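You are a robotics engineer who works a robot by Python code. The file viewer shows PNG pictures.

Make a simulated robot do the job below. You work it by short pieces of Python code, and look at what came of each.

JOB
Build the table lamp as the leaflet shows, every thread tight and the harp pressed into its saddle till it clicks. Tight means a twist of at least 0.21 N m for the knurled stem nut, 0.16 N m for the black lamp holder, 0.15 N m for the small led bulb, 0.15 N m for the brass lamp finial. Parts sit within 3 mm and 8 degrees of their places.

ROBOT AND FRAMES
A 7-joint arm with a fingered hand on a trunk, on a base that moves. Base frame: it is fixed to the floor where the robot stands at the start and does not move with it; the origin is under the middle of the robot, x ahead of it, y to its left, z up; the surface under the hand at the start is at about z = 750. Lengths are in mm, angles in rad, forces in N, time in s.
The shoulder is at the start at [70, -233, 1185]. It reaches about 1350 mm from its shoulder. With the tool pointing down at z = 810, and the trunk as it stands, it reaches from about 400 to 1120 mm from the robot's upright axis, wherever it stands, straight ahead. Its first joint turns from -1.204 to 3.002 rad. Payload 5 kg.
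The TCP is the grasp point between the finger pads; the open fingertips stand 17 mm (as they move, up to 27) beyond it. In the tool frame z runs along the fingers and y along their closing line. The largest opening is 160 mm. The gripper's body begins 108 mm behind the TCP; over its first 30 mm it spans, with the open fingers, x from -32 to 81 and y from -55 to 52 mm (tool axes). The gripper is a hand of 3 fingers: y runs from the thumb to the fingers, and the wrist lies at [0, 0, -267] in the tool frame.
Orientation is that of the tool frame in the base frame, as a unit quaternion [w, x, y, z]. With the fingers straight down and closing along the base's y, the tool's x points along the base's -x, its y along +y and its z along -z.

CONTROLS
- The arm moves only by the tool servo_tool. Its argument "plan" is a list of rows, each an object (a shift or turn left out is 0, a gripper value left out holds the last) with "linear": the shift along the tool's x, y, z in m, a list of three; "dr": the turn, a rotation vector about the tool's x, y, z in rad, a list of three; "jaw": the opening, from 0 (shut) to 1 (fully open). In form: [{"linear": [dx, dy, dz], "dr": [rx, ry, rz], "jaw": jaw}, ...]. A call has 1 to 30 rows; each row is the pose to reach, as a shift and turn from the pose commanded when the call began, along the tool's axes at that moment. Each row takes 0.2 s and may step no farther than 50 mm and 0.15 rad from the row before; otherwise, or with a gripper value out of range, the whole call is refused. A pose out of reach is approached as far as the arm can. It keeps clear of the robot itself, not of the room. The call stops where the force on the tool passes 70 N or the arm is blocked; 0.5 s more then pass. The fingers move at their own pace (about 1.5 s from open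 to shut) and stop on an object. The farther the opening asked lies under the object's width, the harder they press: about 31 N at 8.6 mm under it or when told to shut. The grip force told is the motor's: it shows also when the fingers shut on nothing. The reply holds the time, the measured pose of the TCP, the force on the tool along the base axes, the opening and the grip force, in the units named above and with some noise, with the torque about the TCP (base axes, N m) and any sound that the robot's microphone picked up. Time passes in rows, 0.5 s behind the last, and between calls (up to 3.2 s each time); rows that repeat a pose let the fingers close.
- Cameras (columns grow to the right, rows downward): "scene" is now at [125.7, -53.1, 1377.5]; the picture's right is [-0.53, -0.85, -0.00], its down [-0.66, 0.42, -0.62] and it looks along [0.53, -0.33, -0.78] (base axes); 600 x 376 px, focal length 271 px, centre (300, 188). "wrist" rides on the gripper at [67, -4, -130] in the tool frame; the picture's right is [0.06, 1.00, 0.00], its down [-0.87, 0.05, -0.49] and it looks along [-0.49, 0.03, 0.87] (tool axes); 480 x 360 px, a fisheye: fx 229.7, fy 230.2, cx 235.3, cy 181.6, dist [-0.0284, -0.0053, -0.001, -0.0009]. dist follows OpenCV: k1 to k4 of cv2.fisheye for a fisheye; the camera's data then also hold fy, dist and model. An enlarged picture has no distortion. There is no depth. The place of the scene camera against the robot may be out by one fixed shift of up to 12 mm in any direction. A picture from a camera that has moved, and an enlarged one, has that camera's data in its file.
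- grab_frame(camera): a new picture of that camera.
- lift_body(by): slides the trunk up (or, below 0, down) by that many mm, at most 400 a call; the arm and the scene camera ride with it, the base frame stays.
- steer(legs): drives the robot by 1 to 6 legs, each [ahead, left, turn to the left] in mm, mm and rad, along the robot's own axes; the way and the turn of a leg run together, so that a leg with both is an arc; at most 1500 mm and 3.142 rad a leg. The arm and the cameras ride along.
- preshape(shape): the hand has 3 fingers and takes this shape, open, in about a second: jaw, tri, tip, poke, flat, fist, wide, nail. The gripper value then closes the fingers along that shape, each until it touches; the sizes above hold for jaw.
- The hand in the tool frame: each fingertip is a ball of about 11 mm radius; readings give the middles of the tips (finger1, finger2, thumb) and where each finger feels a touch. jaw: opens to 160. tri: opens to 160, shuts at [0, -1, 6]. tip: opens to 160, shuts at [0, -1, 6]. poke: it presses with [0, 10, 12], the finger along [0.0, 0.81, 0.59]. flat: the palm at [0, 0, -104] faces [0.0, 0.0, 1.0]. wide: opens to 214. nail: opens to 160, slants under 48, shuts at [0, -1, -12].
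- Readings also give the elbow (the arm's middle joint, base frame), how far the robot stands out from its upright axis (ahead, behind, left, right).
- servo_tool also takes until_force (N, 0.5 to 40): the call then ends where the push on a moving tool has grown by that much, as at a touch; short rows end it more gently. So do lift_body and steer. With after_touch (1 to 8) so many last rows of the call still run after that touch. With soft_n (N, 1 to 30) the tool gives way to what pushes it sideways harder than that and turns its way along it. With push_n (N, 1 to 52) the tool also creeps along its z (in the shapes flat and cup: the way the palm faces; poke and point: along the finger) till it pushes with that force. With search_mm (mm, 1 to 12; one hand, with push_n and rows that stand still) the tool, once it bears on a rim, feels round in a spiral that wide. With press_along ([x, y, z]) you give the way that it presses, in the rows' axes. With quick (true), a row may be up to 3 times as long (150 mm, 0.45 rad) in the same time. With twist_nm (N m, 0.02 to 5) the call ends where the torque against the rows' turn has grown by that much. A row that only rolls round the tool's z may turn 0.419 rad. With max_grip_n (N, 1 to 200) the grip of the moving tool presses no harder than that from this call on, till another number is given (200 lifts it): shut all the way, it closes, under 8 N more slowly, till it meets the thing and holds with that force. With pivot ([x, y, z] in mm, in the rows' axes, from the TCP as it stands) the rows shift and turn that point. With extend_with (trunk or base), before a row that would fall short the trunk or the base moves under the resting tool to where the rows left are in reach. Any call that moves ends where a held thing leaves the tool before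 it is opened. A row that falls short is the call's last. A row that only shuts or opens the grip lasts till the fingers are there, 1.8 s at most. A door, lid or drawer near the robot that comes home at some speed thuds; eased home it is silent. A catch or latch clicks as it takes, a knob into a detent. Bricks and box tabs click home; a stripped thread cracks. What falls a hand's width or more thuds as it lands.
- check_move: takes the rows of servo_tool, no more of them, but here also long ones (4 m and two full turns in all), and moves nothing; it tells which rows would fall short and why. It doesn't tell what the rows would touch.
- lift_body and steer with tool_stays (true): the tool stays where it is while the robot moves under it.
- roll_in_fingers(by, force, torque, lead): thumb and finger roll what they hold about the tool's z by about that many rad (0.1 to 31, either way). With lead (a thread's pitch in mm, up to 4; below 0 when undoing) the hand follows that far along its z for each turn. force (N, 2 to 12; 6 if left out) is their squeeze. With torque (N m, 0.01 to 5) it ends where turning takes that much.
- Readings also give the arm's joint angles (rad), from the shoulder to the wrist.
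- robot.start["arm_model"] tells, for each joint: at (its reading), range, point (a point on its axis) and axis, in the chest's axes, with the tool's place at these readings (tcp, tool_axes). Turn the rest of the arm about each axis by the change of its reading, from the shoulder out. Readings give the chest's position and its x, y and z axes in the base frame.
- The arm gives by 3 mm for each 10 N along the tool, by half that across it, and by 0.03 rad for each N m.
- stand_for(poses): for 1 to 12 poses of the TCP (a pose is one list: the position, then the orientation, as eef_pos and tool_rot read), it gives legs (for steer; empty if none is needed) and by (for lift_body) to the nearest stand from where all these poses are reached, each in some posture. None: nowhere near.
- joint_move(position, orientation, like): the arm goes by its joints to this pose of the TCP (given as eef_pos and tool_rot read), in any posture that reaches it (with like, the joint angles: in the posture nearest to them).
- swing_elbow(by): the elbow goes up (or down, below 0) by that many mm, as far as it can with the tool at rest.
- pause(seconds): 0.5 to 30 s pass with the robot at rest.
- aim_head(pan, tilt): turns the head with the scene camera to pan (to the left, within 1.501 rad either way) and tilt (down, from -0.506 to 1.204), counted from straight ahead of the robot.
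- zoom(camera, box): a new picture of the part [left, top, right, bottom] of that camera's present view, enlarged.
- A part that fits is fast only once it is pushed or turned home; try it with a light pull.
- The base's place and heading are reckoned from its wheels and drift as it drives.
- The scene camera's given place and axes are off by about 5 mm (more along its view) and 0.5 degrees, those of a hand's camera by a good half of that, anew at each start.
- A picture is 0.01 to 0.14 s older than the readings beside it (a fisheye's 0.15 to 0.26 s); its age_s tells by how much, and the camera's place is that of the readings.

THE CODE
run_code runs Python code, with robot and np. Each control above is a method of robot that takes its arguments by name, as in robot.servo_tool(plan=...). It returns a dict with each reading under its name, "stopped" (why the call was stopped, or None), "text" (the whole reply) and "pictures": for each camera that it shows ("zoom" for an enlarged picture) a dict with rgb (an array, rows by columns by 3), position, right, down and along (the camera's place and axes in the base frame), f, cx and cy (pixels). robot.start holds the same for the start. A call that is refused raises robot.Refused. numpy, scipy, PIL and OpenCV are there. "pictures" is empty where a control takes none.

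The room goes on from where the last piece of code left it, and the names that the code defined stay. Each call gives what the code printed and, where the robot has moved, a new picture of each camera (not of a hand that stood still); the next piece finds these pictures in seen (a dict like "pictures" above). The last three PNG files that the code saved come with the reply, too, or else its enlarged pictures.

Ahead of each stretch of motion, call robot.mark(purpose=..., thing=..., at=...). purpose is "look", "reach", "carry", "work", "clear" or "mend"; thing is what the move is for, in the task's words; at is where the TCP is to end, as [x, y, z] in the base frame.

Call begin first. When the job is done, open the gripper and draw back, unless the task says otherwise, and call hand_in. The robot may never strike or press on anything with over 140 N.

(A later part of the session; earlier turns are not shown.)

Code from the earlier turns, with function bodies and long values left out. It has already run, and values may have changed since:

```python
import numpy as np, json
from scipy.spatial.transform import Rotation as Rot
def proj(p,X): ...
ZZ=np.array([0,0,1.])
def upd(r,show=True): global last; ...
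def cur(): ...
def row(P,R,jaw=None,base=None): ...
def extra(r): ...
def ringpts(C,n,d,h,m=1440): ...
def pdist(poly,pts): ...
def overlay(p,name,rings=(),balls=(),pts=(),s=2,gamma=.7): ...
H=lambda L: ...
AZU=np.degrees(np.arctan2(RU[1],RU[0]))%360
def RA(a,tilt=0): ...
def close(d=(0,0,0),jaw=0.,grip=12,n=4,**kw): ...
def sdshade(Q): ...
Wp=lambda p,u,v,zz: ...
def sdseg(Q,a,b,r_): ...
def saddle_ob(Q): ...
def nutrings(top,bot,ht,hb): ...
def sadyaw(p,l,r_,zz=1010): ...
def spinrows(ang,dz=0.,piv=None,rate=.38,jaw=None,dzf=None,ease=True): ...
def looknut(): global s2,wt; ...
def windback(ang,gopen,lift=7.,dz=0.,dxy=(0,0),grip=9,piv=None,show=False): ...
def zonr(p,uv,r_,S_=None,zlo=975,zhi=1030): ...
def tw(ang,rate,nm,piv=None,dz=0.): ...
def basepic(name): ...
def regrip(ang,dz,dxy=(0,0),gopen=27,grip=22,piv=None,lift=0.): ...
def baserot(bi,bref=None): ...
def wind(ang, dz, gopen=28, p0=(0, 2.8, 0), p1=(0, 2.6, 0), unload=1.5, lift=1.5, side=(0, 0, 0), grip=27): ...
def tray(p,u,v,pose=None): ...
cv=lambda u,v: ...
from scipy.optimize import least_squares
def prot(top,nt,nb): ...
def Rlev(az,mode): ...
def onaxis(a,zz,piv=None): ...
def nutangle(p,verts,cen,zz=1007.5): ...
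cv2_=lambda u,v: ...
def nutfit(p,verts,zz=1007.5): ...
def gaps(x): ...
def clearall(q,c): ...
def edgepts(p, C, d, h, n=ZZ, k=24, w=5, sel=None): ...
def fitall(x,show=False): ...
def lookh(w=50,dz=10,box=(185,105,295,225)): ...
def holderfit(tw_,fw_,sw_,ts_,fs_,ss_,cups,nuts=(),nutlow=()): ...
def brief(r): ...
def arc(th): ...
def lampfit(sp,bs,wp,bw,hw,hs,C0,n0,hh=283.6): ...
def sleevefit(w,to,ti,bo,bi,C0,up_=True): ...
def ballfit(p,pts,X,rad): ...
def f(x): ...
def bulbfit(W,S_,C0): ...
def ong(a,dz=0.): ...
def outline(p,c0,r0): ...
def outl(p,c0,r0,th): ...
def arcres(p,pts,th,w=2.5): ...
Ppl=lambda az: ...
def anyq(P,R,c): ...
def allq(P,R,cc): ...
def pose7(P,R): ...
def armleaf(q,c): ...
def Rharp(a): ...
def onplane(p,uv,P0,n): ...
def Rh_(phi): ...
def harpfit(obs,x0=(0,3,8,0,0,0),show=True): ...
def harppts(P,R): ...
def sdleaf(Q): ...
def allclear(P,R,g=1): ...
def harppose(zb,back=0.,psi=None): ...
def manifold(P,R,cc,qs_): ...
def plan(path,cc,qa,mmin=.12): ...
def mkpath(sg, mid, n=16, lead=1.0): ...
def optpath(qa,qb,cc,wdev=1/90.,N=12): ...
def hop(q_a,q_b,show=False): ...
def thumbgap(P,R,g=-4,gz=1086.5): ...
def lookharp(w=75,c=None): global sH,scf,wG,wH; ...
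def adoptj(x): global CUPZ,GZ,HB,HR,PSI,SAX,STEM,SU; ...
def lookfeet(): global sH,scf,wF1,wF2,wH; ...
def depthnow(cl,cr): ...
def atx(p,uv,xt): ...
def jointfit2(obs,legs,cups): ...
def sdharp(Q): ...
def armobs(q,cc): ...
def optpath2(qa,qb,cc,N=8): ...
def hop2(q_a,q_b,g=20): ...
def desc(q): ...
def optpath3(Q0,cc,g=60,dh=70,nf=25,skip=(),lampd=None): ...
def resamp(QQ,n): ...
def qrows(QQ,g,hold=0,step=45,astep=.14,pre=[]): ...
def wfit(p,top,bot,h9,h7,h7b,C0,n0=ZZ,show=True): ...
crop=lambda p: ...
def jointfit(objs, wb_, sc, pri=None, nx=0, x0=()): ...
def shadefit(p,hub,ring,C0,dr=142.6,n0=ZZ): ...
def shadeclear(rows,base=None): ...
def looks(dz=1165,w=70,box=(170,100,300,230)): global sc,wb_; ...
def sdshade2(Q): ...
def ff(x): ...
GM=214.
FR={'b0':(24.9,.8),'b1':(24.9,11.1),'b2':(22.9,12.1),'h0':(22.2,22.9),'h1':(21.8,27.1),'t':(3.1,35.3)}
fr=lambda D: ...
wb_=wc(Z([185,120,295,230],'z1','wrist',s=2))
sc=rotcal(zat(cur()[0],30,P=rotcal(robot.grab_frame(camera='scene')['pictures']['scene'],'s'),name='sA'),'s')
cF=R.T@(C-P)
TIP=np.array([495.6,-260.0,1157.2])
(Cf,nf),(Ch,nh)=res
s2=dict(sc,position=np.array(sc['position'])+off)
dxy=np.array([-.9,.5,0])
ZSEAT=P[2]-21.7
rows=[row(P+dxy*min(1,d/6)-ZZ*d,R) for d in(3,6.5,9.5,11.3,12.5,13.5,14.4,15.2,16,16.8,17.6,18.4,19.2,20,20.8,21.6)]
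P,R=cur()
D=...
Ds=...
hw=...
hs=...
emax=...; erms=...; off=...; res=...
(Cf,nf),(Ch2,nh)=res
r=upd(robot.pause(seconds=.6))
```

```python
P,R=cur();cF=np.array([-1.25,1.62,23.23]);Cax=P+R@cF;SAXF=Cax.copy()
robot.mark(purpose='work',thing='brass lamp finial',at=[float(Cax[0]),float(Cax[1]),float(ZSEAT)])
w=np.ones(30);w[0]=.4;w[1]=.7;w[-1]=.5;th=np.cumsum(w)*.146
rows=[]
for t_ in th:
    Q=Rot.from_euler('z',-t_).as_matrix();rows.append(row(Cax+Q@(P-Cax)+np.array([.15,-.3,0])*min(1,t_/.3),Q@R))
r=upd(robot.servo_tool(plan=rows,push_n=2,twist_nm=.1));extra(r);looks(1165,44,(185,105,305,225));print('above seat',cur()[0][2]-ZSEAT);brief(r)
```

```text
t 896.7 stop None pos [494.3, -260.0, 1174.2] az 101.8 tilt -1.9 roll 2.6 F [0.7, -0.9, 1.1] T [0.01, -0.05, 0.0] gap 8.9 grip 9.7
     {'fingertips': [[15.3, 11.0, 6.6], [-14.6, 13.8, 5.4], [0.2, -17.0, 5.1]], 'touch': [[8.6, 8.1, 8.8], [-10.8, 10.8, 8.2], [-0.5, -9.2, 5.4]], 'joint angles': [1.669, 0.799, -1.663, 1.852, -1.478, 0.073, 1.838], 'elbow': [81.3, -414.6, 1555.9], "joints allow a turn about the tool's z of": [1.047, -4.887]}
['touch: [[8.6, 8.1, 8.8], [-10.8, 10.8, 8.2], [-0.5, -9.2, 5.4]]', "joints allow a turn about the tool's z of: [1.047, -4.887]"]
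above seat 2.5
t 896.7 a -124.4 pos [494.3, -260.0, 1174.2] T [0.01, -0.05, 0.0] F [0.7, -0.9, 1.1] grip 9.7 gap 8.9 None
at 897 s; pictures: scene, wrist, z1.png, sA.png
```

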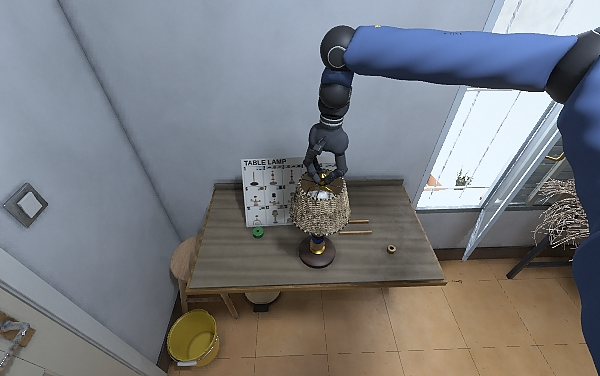

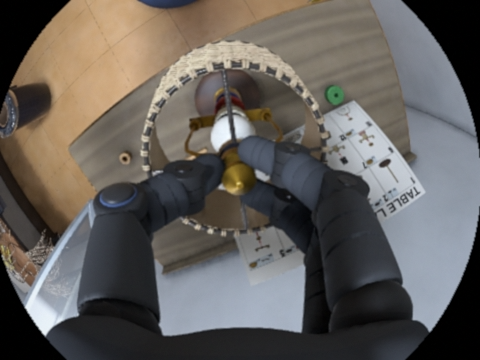

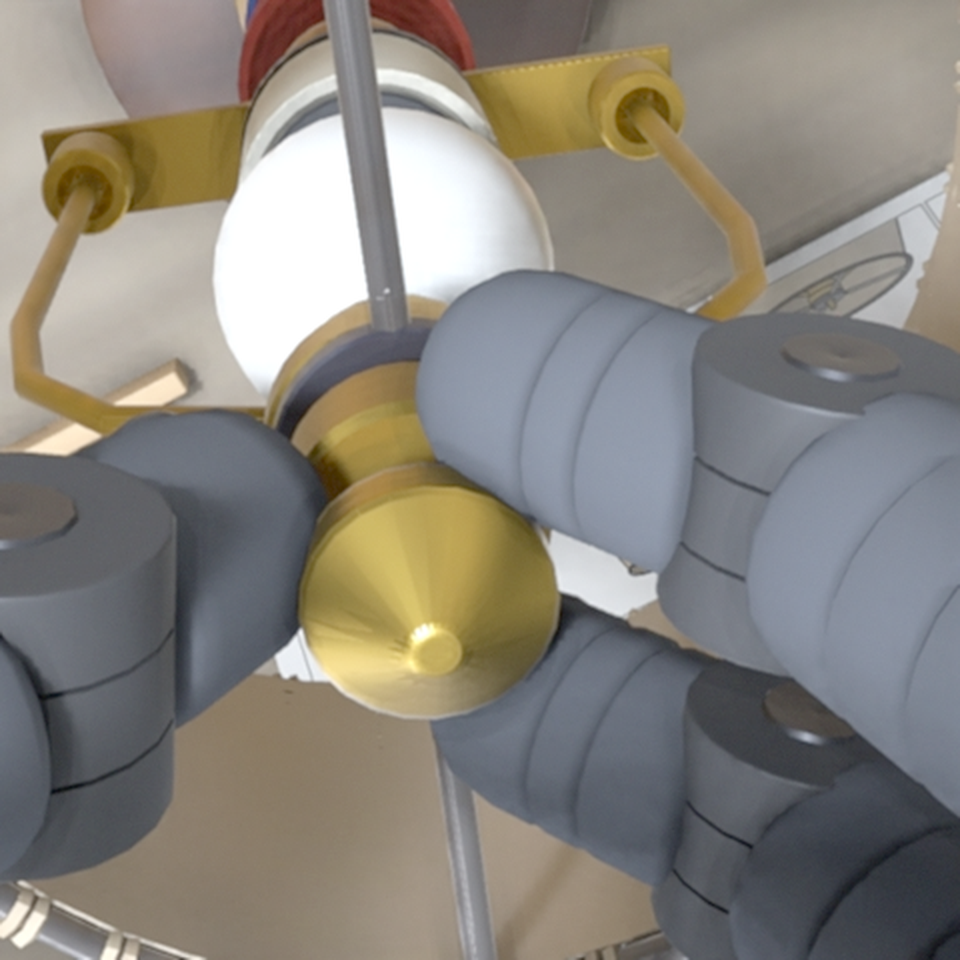

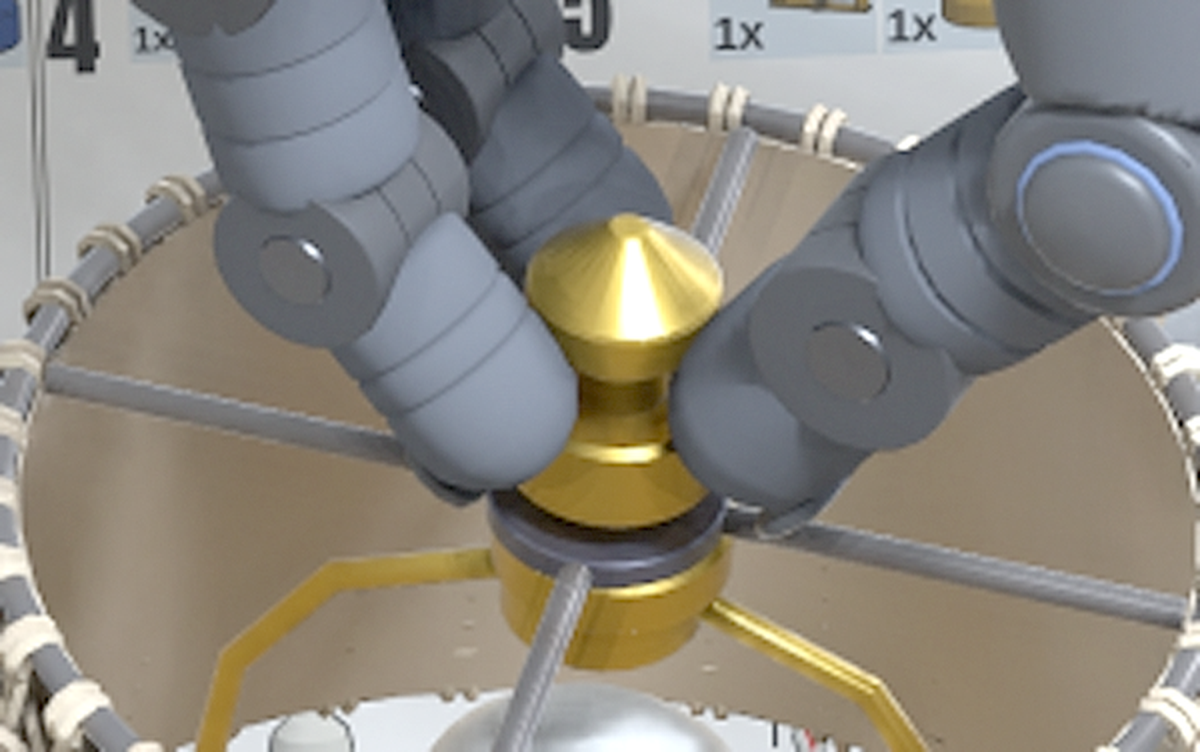

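```python
P,R=cur();Cax=P+R@cF;print(Cax)
PIVF=np.array([0.,2.6,0.])
def a_now():
    R=cur()[1];return (np.degrees(np.arctan2(R[1,0],R[0,0]))-AZU+180)%360-180
def wbF(axis,ztcp,a1=164,gopen=30,lift=2.5,closeg=None,hold=2,a0=None):
    P,R=cur();a0=a_now() if a0 is None else a0;g=gopen/GM
    pose=lambda a,zz:(np.r_[axis[:2],zz]-RA(a)@PIVF,RA(a))
    rows=[row(P,R,jaw=g),row(*pose(a0,ztcp+lift),jaw=g)]
    n=int(np.ceil(np.radians(a1-a0)/.41+1));w=np.ones(n);w[0]=.55;w[-1]=.45
    for k in np.cumsum(w)/w.sum():rows.append(row(*pose(a0+(a1-a0)*k,ztcp+lift),jaw=g))
    rows+=[row(*pose(a1,ztcp),jaw=g) for _ in range(1+hold)]
    if closeg:rows+=[row(*pose(a1,ztcp),jaw=0.) for _ in range(2)]
    return upd(robot.servo_tool(plan=rows,**(dict(max_grip_n=closeg) if closeg else {})),False)
r=brief(wbF(Cax,P[2]+.6));print(r['joint angles'],r['fingertips']);looks(1165,44,(185,105,305,225))
```

```text
[ 497.   -259.91 1151.04]
t 902.4 a 164.4 pos [494.5, -256.0, 1175.2] T [0.0, 0.01, 0.01] F [0.1, 0.9, -0.7] grip 0.1 gap 29.2 None
[2.217, 0.501, -2.548, 1.906, -0.824, 0.339, -3.002] [[14.6, 25.9, 7.2], [-14.8, 25.8, 7.7], [0.2, -27.3, 4.5]]
at 902 s; pictures: scene, wrist, z1.png, sA.png
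```

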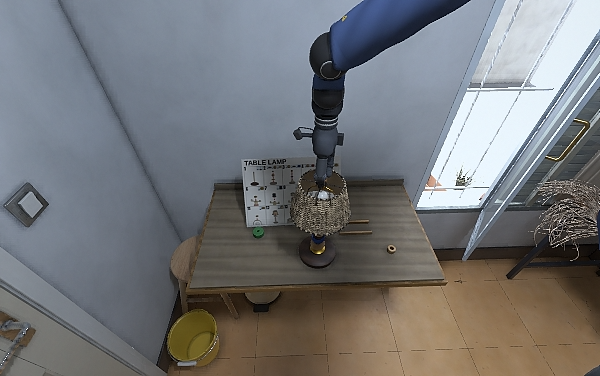

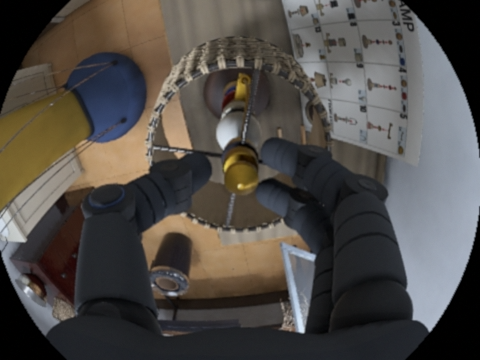

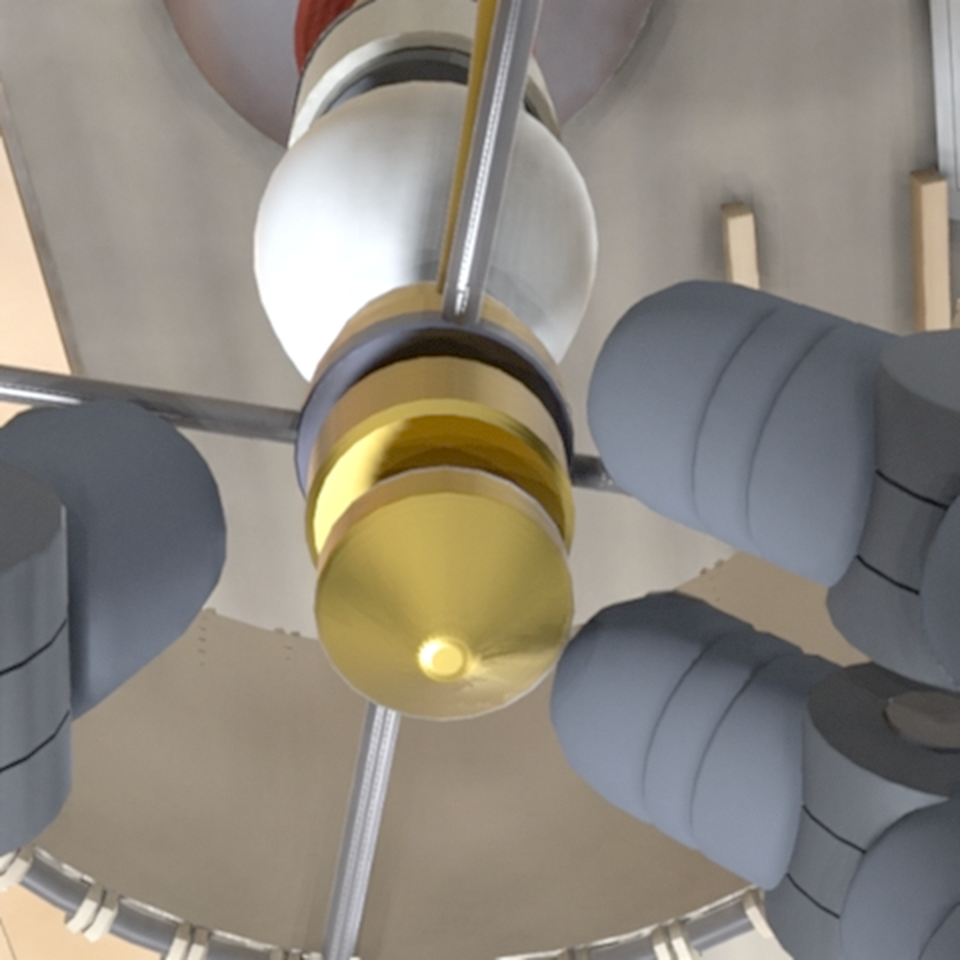

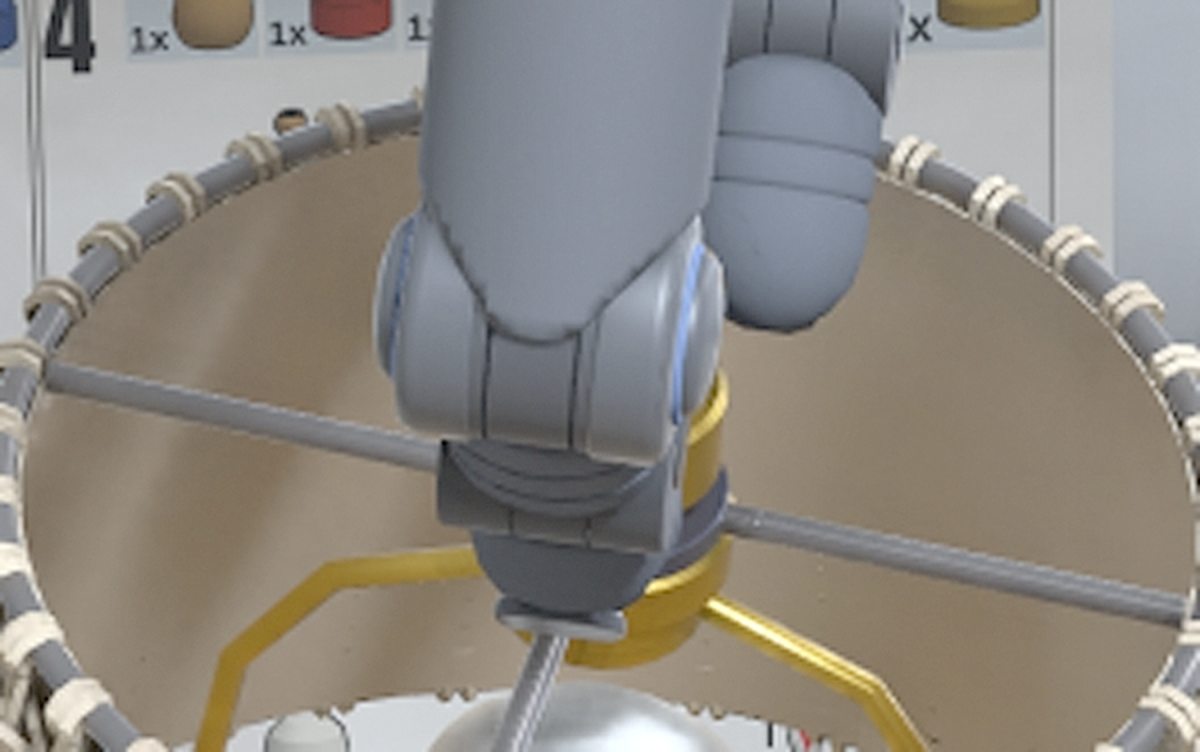

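```python
P,R=cur()
D={'b0':[(325,420),(375,372),(440,356),(505,374),(550,420)],'b1':[(305,520),(322,460),(372,414),(440,397),(508,414),(556,462),(576,520)],'h0':[(340,515),(385,479),(445,466),(505,480),(548,517)],'h1':[(315,604),(331,660),(379,703),(444,719),(508,702),(555,660),(574,604),(445,490)],'t':[(427,658),(443,642),(459,658),(443,674)]}
hw=[(27.9,0,H([(296,450),(312,390),(365,340),(420,322),(500,335),(550,375),(574,435)]))]
def f(x):
    n=np.array([x[4],x[5],1.]);n/=np.linalg.norm(n);out=[x[4]*60,x[5]*60]
    for d,h,pts in fr(D)+[(d,h-x[3],p) for d,h,p in hw]:out+=pdist(np.array(proj(wb_,ringpts(x[:3],n,d,h,360))),np.array(pts,float))
    return out
rr=least_squares(f,np.r_[P+R@cF,4,0,0],x_scale=[1,1,1,1,.02,.02]);print(rr.x,np.abs(rr.fun).max(),R.T@(rr.x[:3]-P))
```

```text
[ 495.69 -259.44 1152.44    4.85    0.01    0.  ] 2.7287884992135867 [-0.66  3.63 22.75]
at 902 s; pictures: none, as the robot has not moved
```

```python
r=close((0,.8,-.2),jaw=0.,grip=10,n=5);brief(r);print(r.get('mean force'),r['fingertips'],r.get('touch'))
ang=np.radians(a_now()+172)
rows=spinrows(ang,dz=ang/2/np.pi,piv=PIVF,rate=.36)
r=upd(robot.servo_tool(plan=rows,twist_nm=.1),False);brief(r);extra(r);print(r['joint angles'],r['fingertips'])
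looks(1165,44,(185,105,305,225))
```

```text
t 904.2 stop None pos [492.6, -257.4, 1175.2] az 30.7 tilt 0.2 roll -0.2 F [-0.8, 3.4, -0.4] T [-0.08, -0.08, 0.04] gap 9.9 grip 10.1
     {'mean force': [-0.05, 0.6, 0.1], 'fingertips': [[15.1, 13.7, 6.1], [-14.9, 15.3, 6.1], [0.5, -15.3, 4.9]], 'touch': [[9.8, 11.0, 10.2], [-9.9, 9.3, 8.4], [-0.4, -7.6, 3.7]], 'joint angles': [2.218, 0.503, -2.548, 1.906, -0.824, 0.337, -3.002], 'elbow': [153.0, -314.6, 1798.8], "joints allow a turn about the tool's z of": [6.109, 0.0]}
t 904.2 a 164.4 pos [492.6, -257.4, 1175.2] T [-0.08, -0.08, 0.04] F [-0.8, 3.4, -0.4] grip 10.1 gap 9.9 None
[-0.05, 0.6, 0.1] [[15.1, 13.7, 6.1], [-14.9, 15.3, 6.1], [0.5, -15.3, 4.9]] [[9.8, 11.0, 10.2], [-9.9, 9.3, 8.4], [-0.4, -7.6, 3.7]]
t 908.2 a -172.2 pos [492.7, -258.6, 1173.2] T [-0.06, -0.13, 0.03] F [0.0, -0.9, -0.6] grip 10.3 gap 10.7 None
['touch: [[9.0, 11.7, 12.0], [-10.9, 9.9, 10.3], [0.0, -7.8, 2.1]]', "joints allow a turn about the tool's z of: [0.175, -5.76]"]
[1.904, 0.721, -2.016, 1.871, -1.288, 0.162, 2.74] [[15.1, 13.7, 6.1], [-15.7, 13.8, 6.2], [0.0, -17.1, 4.6]]
at 908 s; pictures: scene, wrist, z1.png, sA.png
```

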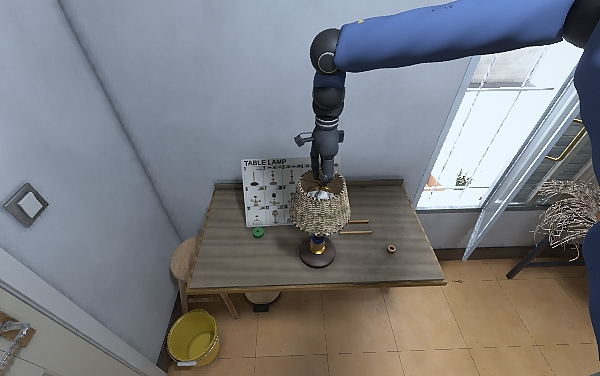

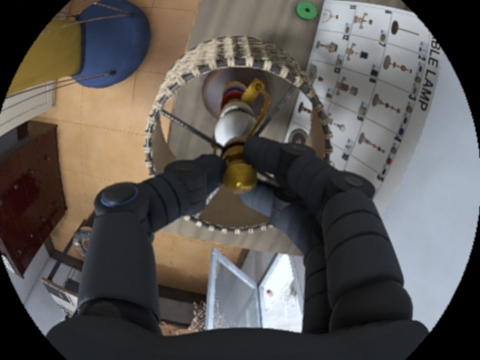

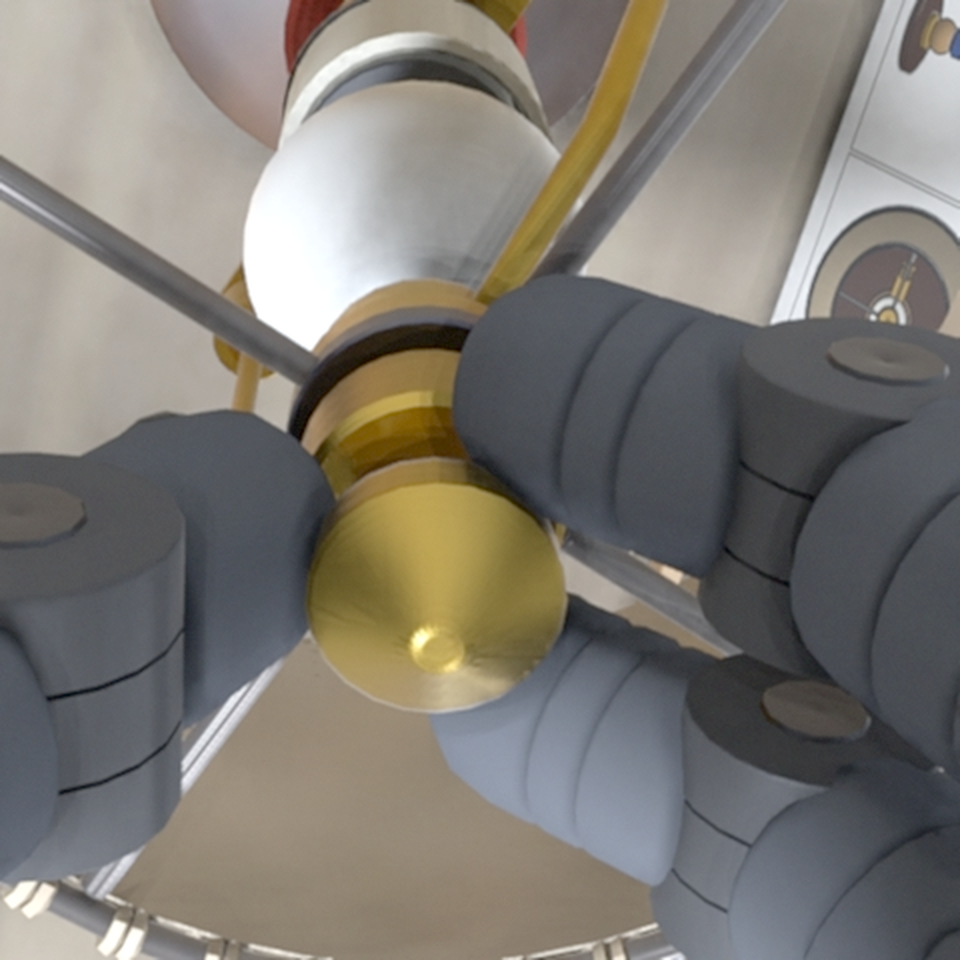

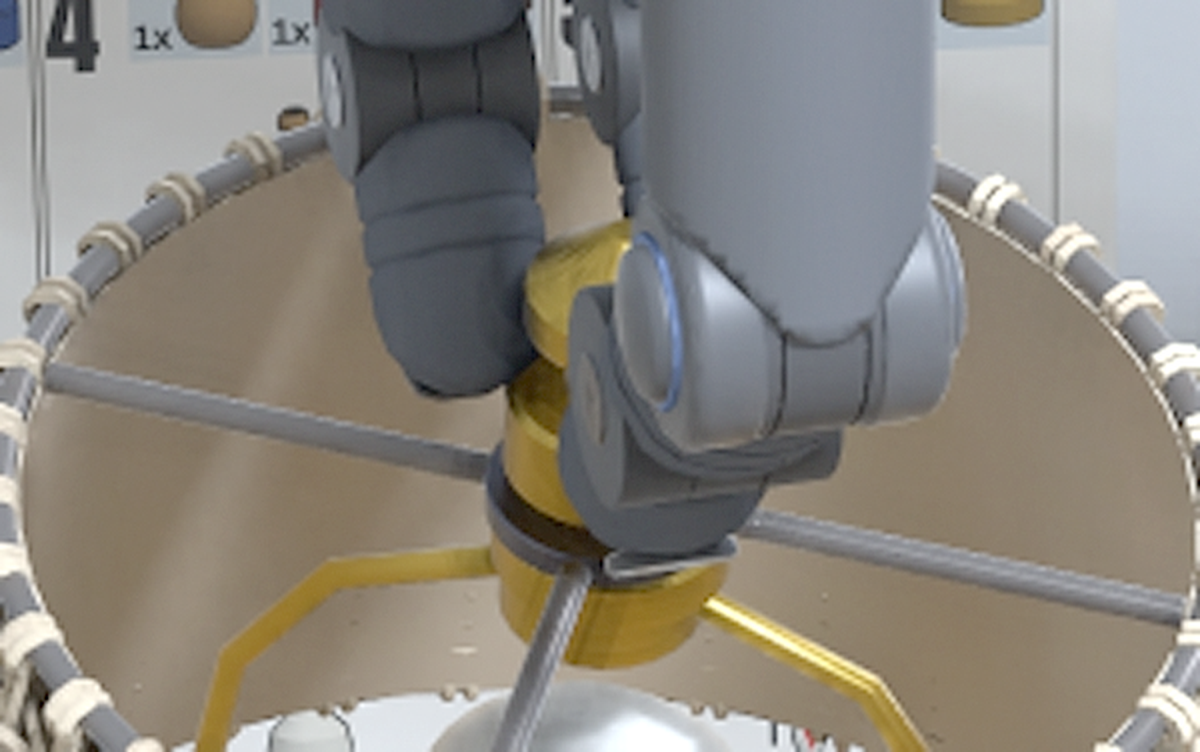

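```python
def cyc(a1,a2,grip=10,rate=.36,nm=.1,lift=0,dxy=(0,0),dz=0.):
    r=windback(np.radians(a1-a_now()),30*160/GM,lift=lift,dz=dz,dxy=dxy,grip=grip,piv=PIVF);brief(r);print('   ',r['fingertips'],r.get('touch'),r['joint angles'])
    if r['stopped'] or not(6<r['finger_gap']<14) or np.hypot(*r['force'][:2])>4:return False
    ang=np.radians(a_now()-a2)
    r=upd(robot.servo_tool(plan=spinrows(ang,dz=ang/2/np.pi,piv=PIVF,rate=rate),twist_nm=nm),False);brief(r);print('   ',r['fingertips'],r.get('touch'),[l for l in r['text'].split('\n') if 'sound' in l or 'heard' in l])
    return not r['stopped'] and 6<r['finger_gap']<14 and np.hypot(*r['force'][:2])<4
if cyc(152,-172):cyc(152,-128)
looks(1165,44,(185,105,305,225))
```

```text
t 914.8 a 152.1 pos [494.4, -257.6, 1174.7] T [-0.03, 0.02, 0.01] F [-0.2, -2.1, 0.6] grip 5.4 gap 11.9 None
    [[15.1, 16.4, 6.2], [-15.6, 11.6, 6.9], [-0.5, -19.7, 5.4]] [None, [-8.1, 9.3, 11.3], None] [2.192, 0.532, -2.494, 1.904, -0.883, 0.318, -2.805]
t 918.8 a -172.3 pos [493.7, -259.5, 1173.1] T [-0.15, -0.1, 0.0] F [-0.6, -0.6, 2.2] grip 10.4 gap 9.5 None
    [[14.9, 14.6, 6.3], [-15.3, 11.1, 7.3], [-0.9, -18.1, 3.4]] [[10.2, 9.7, 7.7], [-9.3, 7.6, 11.9], [0.6, -9.9, 2.1]] []
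t 925.3 a 152.1 pos [496.4, -257.7, 1173.8] T [-0.05, -0.03, 0.0] F [1.0, -1.5, 0.4] grip 10.0 gap 8.9 None
    [[15.7, 12.8, 7.0], [-14.9, 14.6, 7.2], [0.0, -18.8, 4.7]] [[9.5, 9.2, 10.4], [-10.0, 10.1, 10.2], [-0.4, -9.2, 2.1]] [2.189, 0.531, -2.494, 1.902, -0.878, 0.316, -2.805]
t 928.8 a -128.1 pos [494.0, -258.6, 1172.7] T [-0.01, -0.18, 0.02] F [1.8, -0.5, 1.6] grip 10.0 gap 9.3 None
    [[15.3, 13.6, 6.0], [-15.2, 13.7, 6.0], [-0.3, -17.6, 5.5]] [[9.6, 8.5, 13.8], [-8.7, 9.9, 11.5], [-0.7, -9.0, 2.4]] []
at 929 s; pictures: scene, wrist, z1.png, sA.png
```

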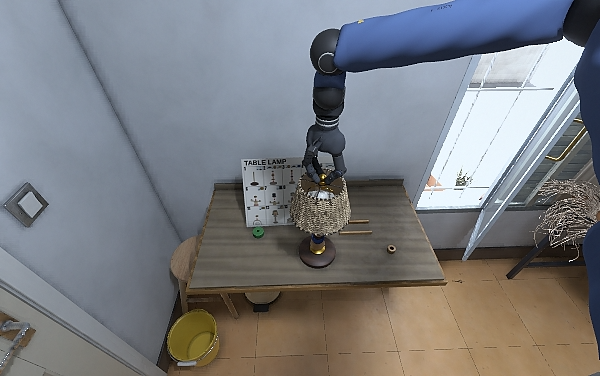

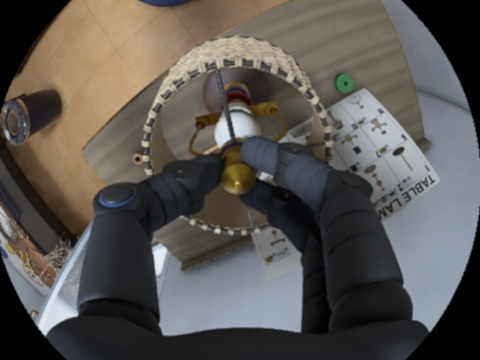

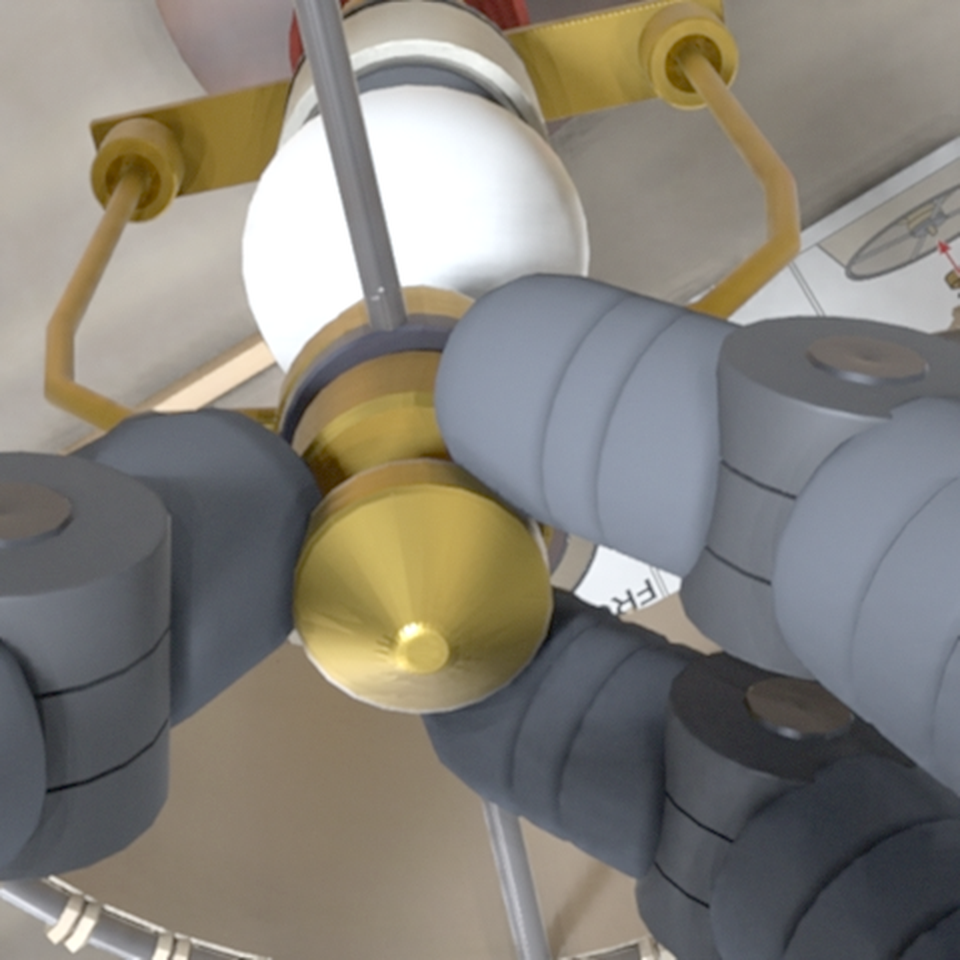

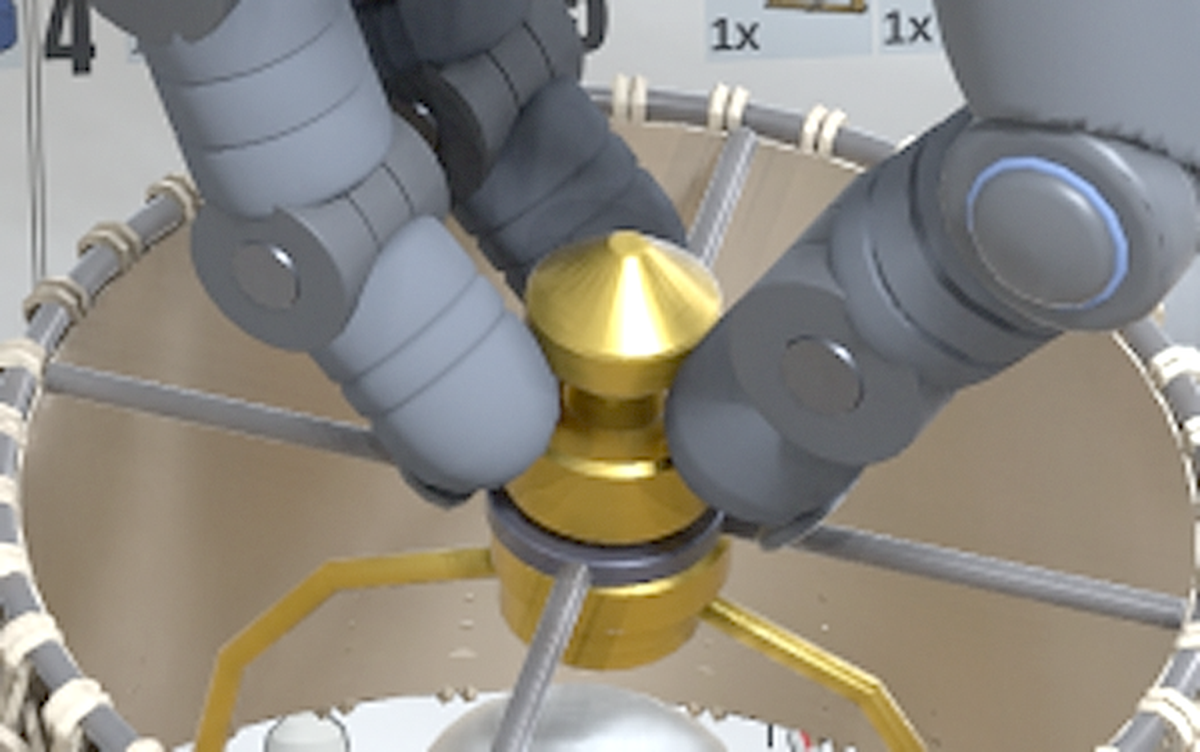

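```python
cyc(152,-130,grip=16,rate=.19,nm=.08,dz=.3)
looks(1165,44,(185,105,305,225))
```

```text
t 934.7 a 152.3 pos [494.9, -257.3, 1172.4] T [-0.15, -0.07, -0.02] F [-0.6, -0.5, 0.6] grip 11.6 gap 8.2 None
    [[15.3, 13.6, 6.0], [-14.9, 13.5, 5.4], [0.1, -16.4, 5.2]] [[9.5, 10.0, 11.2], [-10.3, 9.5, 8.5], [-0.3, -9.1, 2.7]] [2.154, 0.565, -2.428, 1.897, -0.948, 0.297, -2.831]
t 940.6 a -130.0 pos [494.5, -260.0, 1171.1] T [0.07, -0.25, 0.01] F [1.6, 0.5, 1.4] grip 16.1 gap 8.6 None
    [[15.3, 13.6, 6.0], [-14.9, 13.5, 5.4], [0.1, -16.4, 5.2]] [[8.6, 10.0, 13.9], [-9.4, 10.1, 12.7], [0.0, -7.9, 1.8]] []
at 941 s; pictures: scene, wrist, z1.png, sA.png
```

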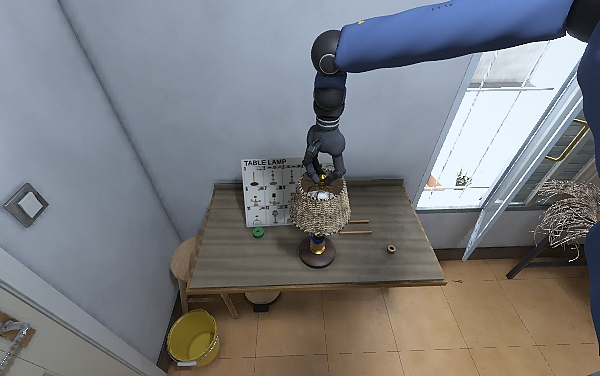

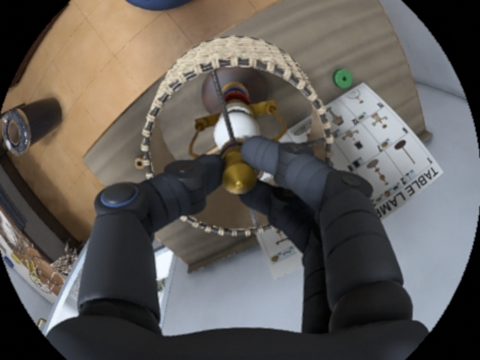

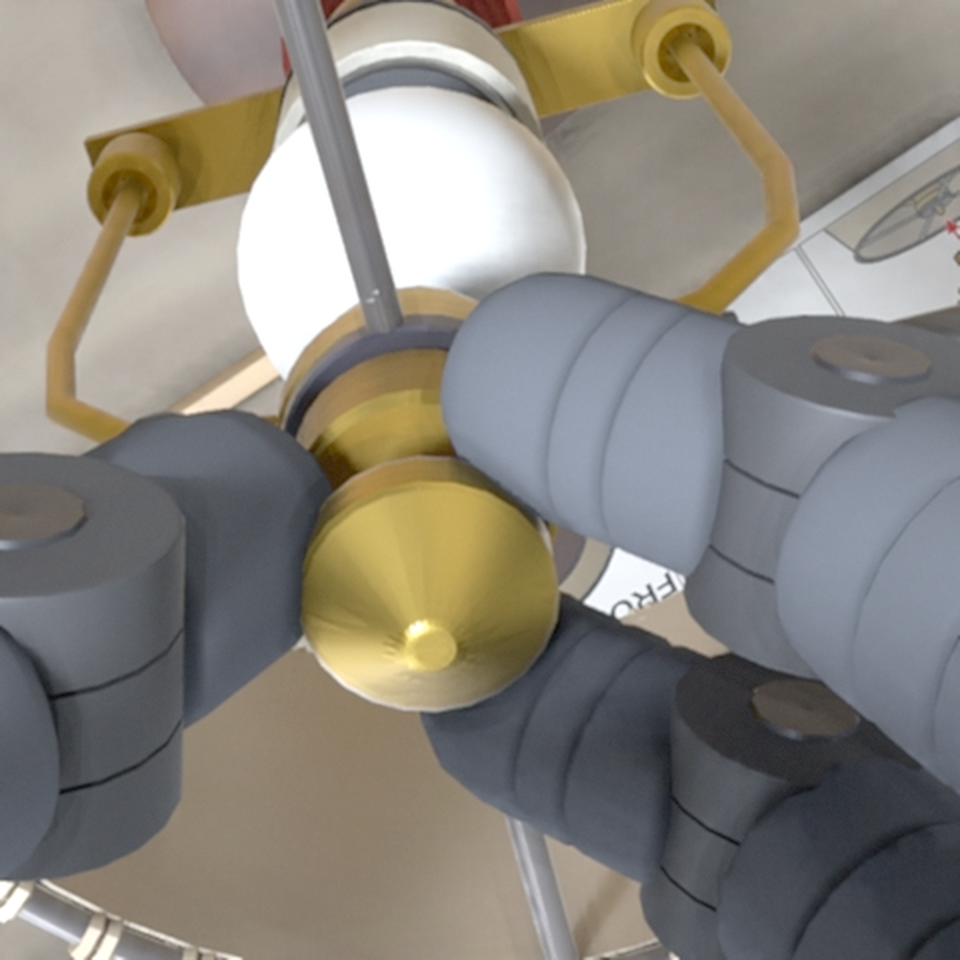

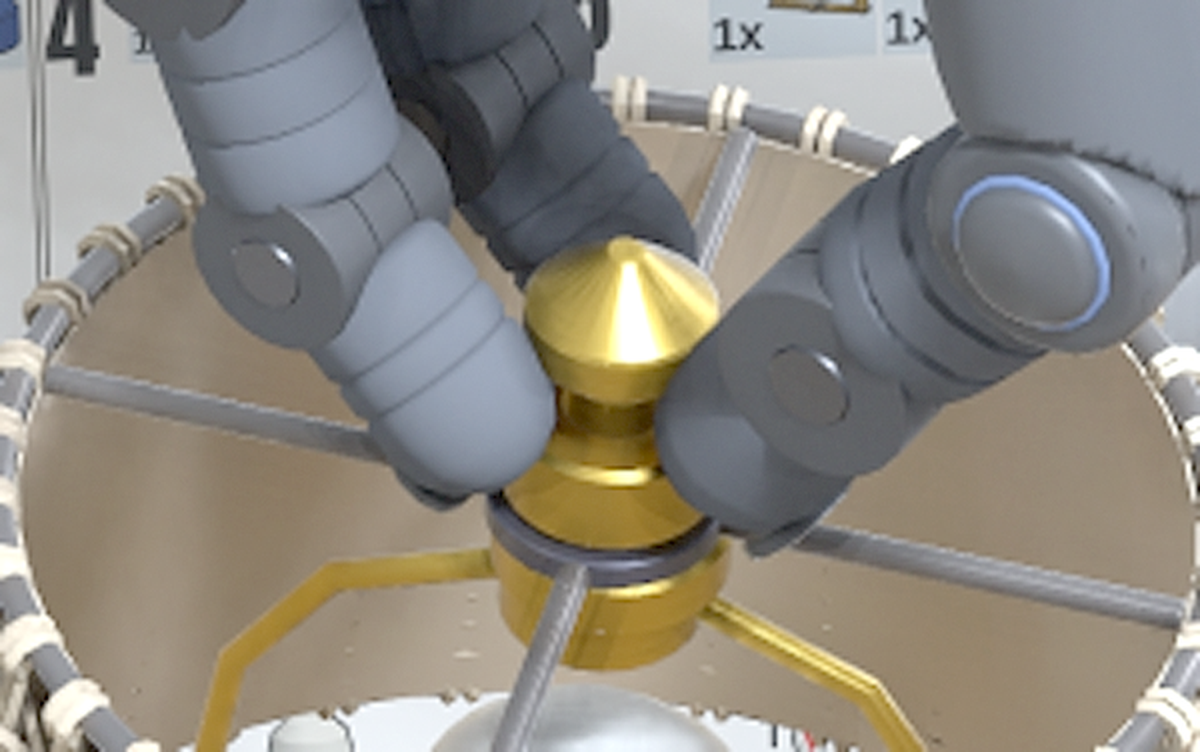

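```python
NECK=np.array([0,2.4,5.6])
def wbtilt(a1,grip=18,roll=-.04,lift=1.,dxy=(0,0),dz=0.,roll0=0.):
    P,R=cur();g=30/GM;N0=P+R@NECK;a0=a_now()
    Ru=R@Rot.from_euler('x',-roll0).as_matrix()
    pose=lambda Rr,dz_,k=0:(N0+ZZ*dz_+np.r_[dxy,0]*k-Rr@NECK,Rr)
    ang=np.radians(a1-a0);rows=[row(P,R,jaw=g)]
    if roll0:rows.append(row(*pose(Ru,lift),jaw=g))
    n=int(np.ceil(ang/.41+1));w=np.ones(n);w[0]=.55;w[-1]=.45
    for k in np.cumsum(w)/w.sum():
        Rk=Ru@Rot.from_euler('z',-ang*k).as_matrix();rows.append(row(*pose(Rk,lift*min(1,k*4+(1 if roll0 else 0)),k),jaw=g))
    Rt=Rk@Rot.from_euler('x',roll).as_matrix();e=pose(Rt,-dz,1)
    rows+=[row(*e,jaw=g),row(*e,jaw=0.),row(*e,jaw=0.),row(*e,jaw=0.)]
    return upd(robot.servo_tool(plan=rows,max_grip_n=grip),False)
def vturn(ang,rate,nm,ease=False):
    P,R=cur();N0=P+R@NECK;n=int(np.ceil(ang/rate));w=np.ones(n)
    if ease:w=np.r_[.5,w]
    rows=[]
    for t_ in np.cumsum(w)/w.sum()*ang:
        Q=Rot.from_euler('z',-t_).as_matrix();rows.append(row(N0+Q@(P-N0)-ZZ*t_/2/np.pi,Q@R))
    r=upd(robot.servo_tool(plan=rows,twist_nm=nm),False);brief(r);print('   ',r['fingertips'],r.get('touch'),[l for l in r['text'].split('\n') if 'sound' in l or 'heard' in l]);return r
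Rt_=RA(0)@Rot.from_euler('x',-.04).as_matrix();print('vertical in tool',Rt_.T@ZZ)
Rt_=RA(0)@Rot.from_euler('x',.04).as_matrix();print('vertical in tool',Rt_.T@ZZ)
```

```text
vertical in tool [ 0.    0.04 -1.  ]
vertical in tool [ 0.   -0.04 -1.  ]
at 941 s; pictures: none, as the robot has not moved
```

```python
r=wbtilt(150,grip=18,dxy=(.3,0),dz=.2);brief(r);print(r['fingertips'],r.get('touch'),r['joint angles'],r.get('mean force'))
if not r['stopped'] and 6<r['finger_gap']<14 and np.hypot(*r['force'][:2])<4:
    r=vturn(4.15,.144,.075,ease=True)
looks(1165,44,(185,105,305,225))
```

```text
t 946.9 a 149.8 pos [495.8, -257.9, 1172.1] T [0.01, -0.01, 0.01] F [-0.8, -0.1, 2.0] grip 8.7 gap 9.2 None
[[15.3, 13.6, 6.0], [-14.5, 13.1, 5.7], [-0.3, -18.1, 5.7]] [[9.8, 8.6, 8.2], [-10.1, 9.6, 9.6], [-0.4, -10.4, 8.9]] [2.173, 0.541, -2.463, 1.916, -0.918, 0.264, -2.759] [-0.2, -0.41, 1.22]
t 950.2 a 51.8 pos [498.4, -258.7, 1170.7] T [-0.02, 0.09, -0.04] F [-0.3, -0.9, 0.2] grip 18.4 gap 8.2 stopped in row 14: the torque grew by the amount asked; the commanded pose is now the measured one
    [[15.3, 13.6, 6.0], [-14.5, 13.1, 5.7], [-0.7, -17.3, 4.0]] [[8.8, 8.4, 11.9], [-9.1, 8.5, 11.4], [-1.1, -9.3, 5.1]] []
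at 950 s; pictures: scene, wrist, z1.png, sA.png
```

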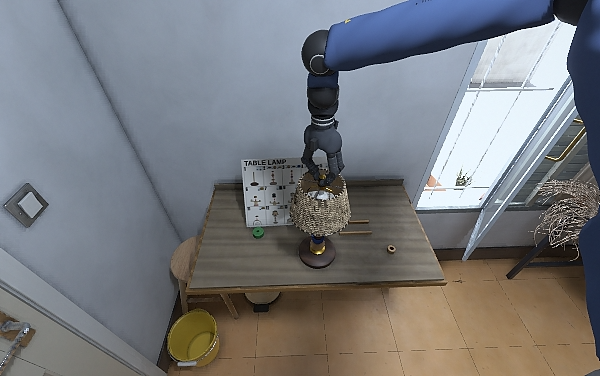

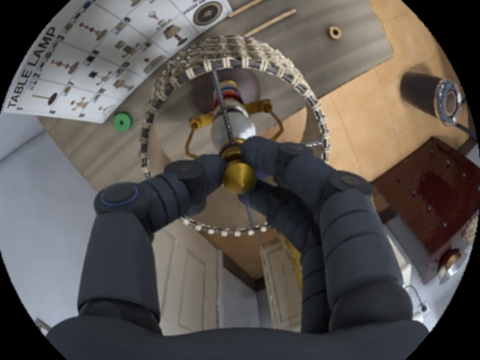

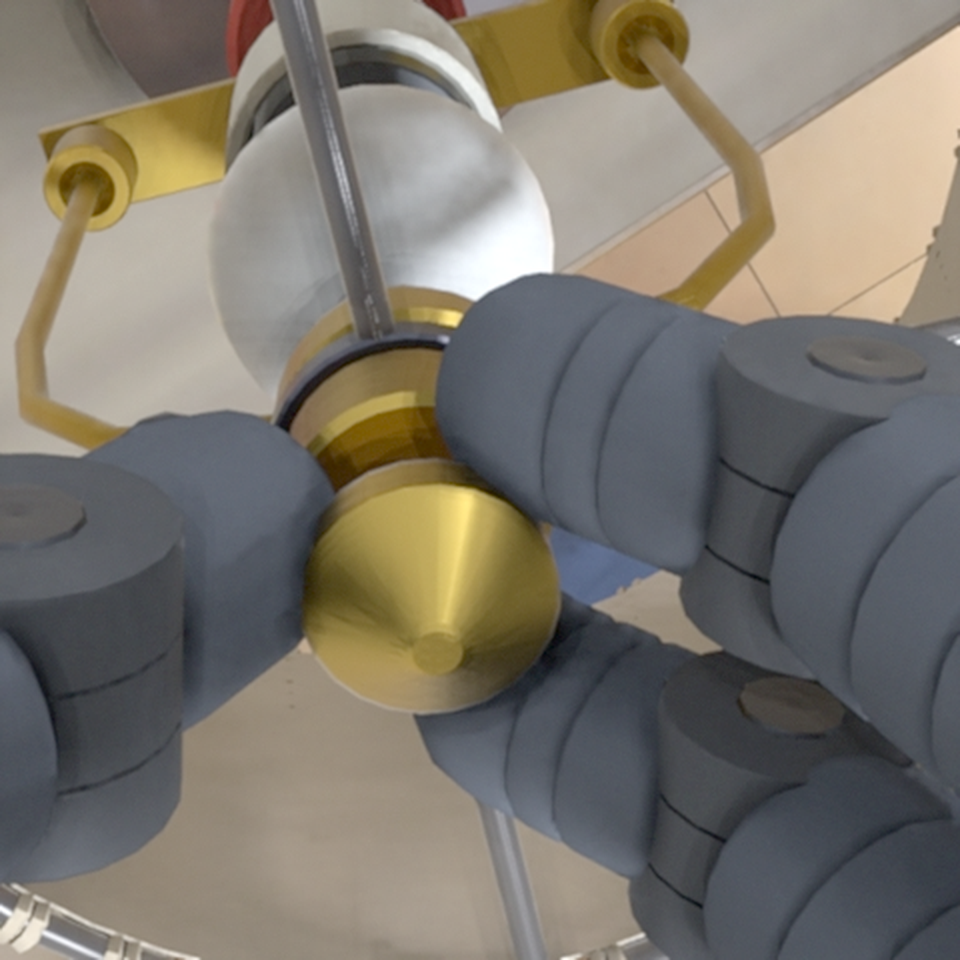

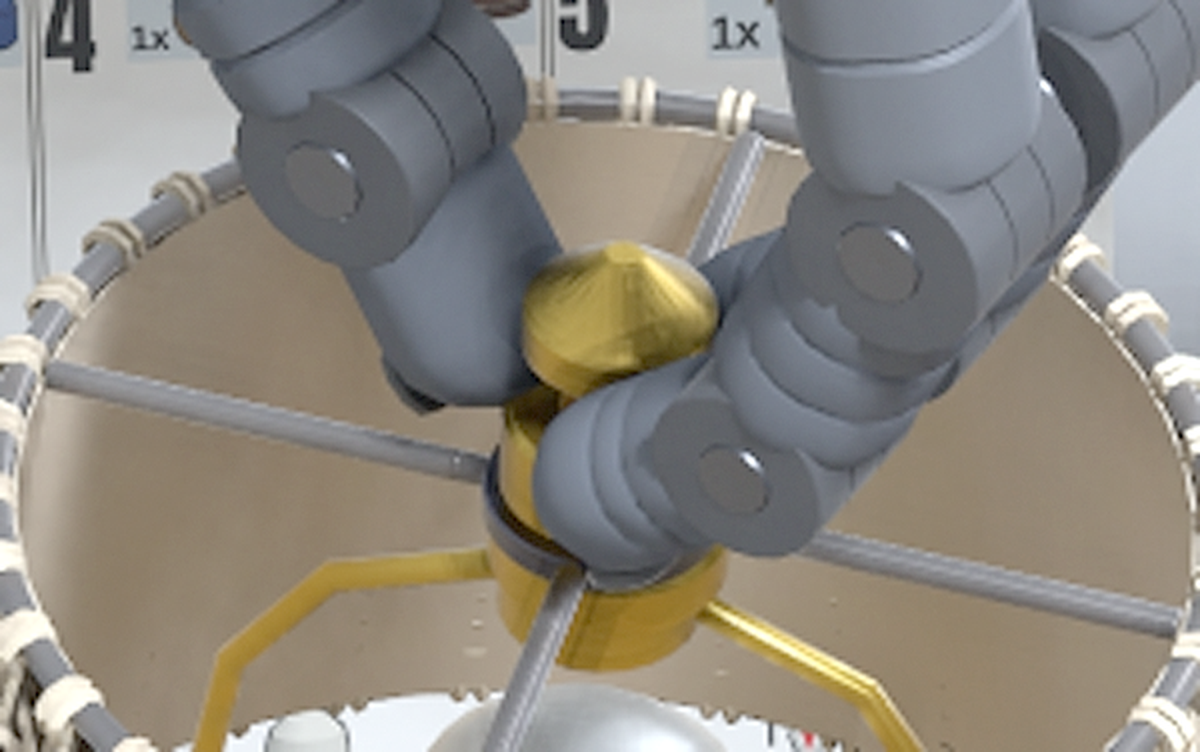

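```python
r=close((0,0,0),jaw=0.,grip=24,n=2);print(r.get('mean force'))
r=vturn(.42,.035,.17)
looks(1165,44,(185,105,305,225))
```

```text
t 950.8 stop None pos [498.3, -258.9, 1170.7] az 278.0 tilt 0.1 roll 2.7 F [-0.2, -0.6, -0.9] T [-0.01, 0.1, -0.04] gap 8.2 grip 16.9
     {'mean force': [0.36, -1.08, 0.17], 'fingertips': [[15.3, 13.6, 6.0], [-14.5, 13.1, 5.7], [-0.7, -17.3, 4.0]], 'touch': [[8.3, 9.0, 11.6], [-10.2, 8.8, 10.5], [-0.4, -9.5, 5.0]], 'joint angles': [1.963, 0.656, -2.129, 1.834, -1.237, 0.236, -1.164], 'elbow': [128.9, -377.1, 1679.2], "joints allow a turn about the tool's z of": [4.189, -1.92]}
[0.36, -1.08, 0.17]
t 953.1 a 42.7 pos [499.0, -260.5, 1170.6] T [-0.12, 0.17, 0.08] F [-1.6, -1.2, -0.8] grip 23.9 gap 7.8 stopped in row 6: the torque grew by the amount asked; the commanded pose is now the measured one
    [[14.8, 11.9, 5.5], [-14.5, 13.1, 5.7], [-0.7, -16.0, 3.6]] [[8.6, 8.7, 14.3], [-10.1, 8.9, 12.0], [-0.8, -9.1, 3.9]] []
at 953 s; pictures: scene, wrist, z1.png, sA.png
```

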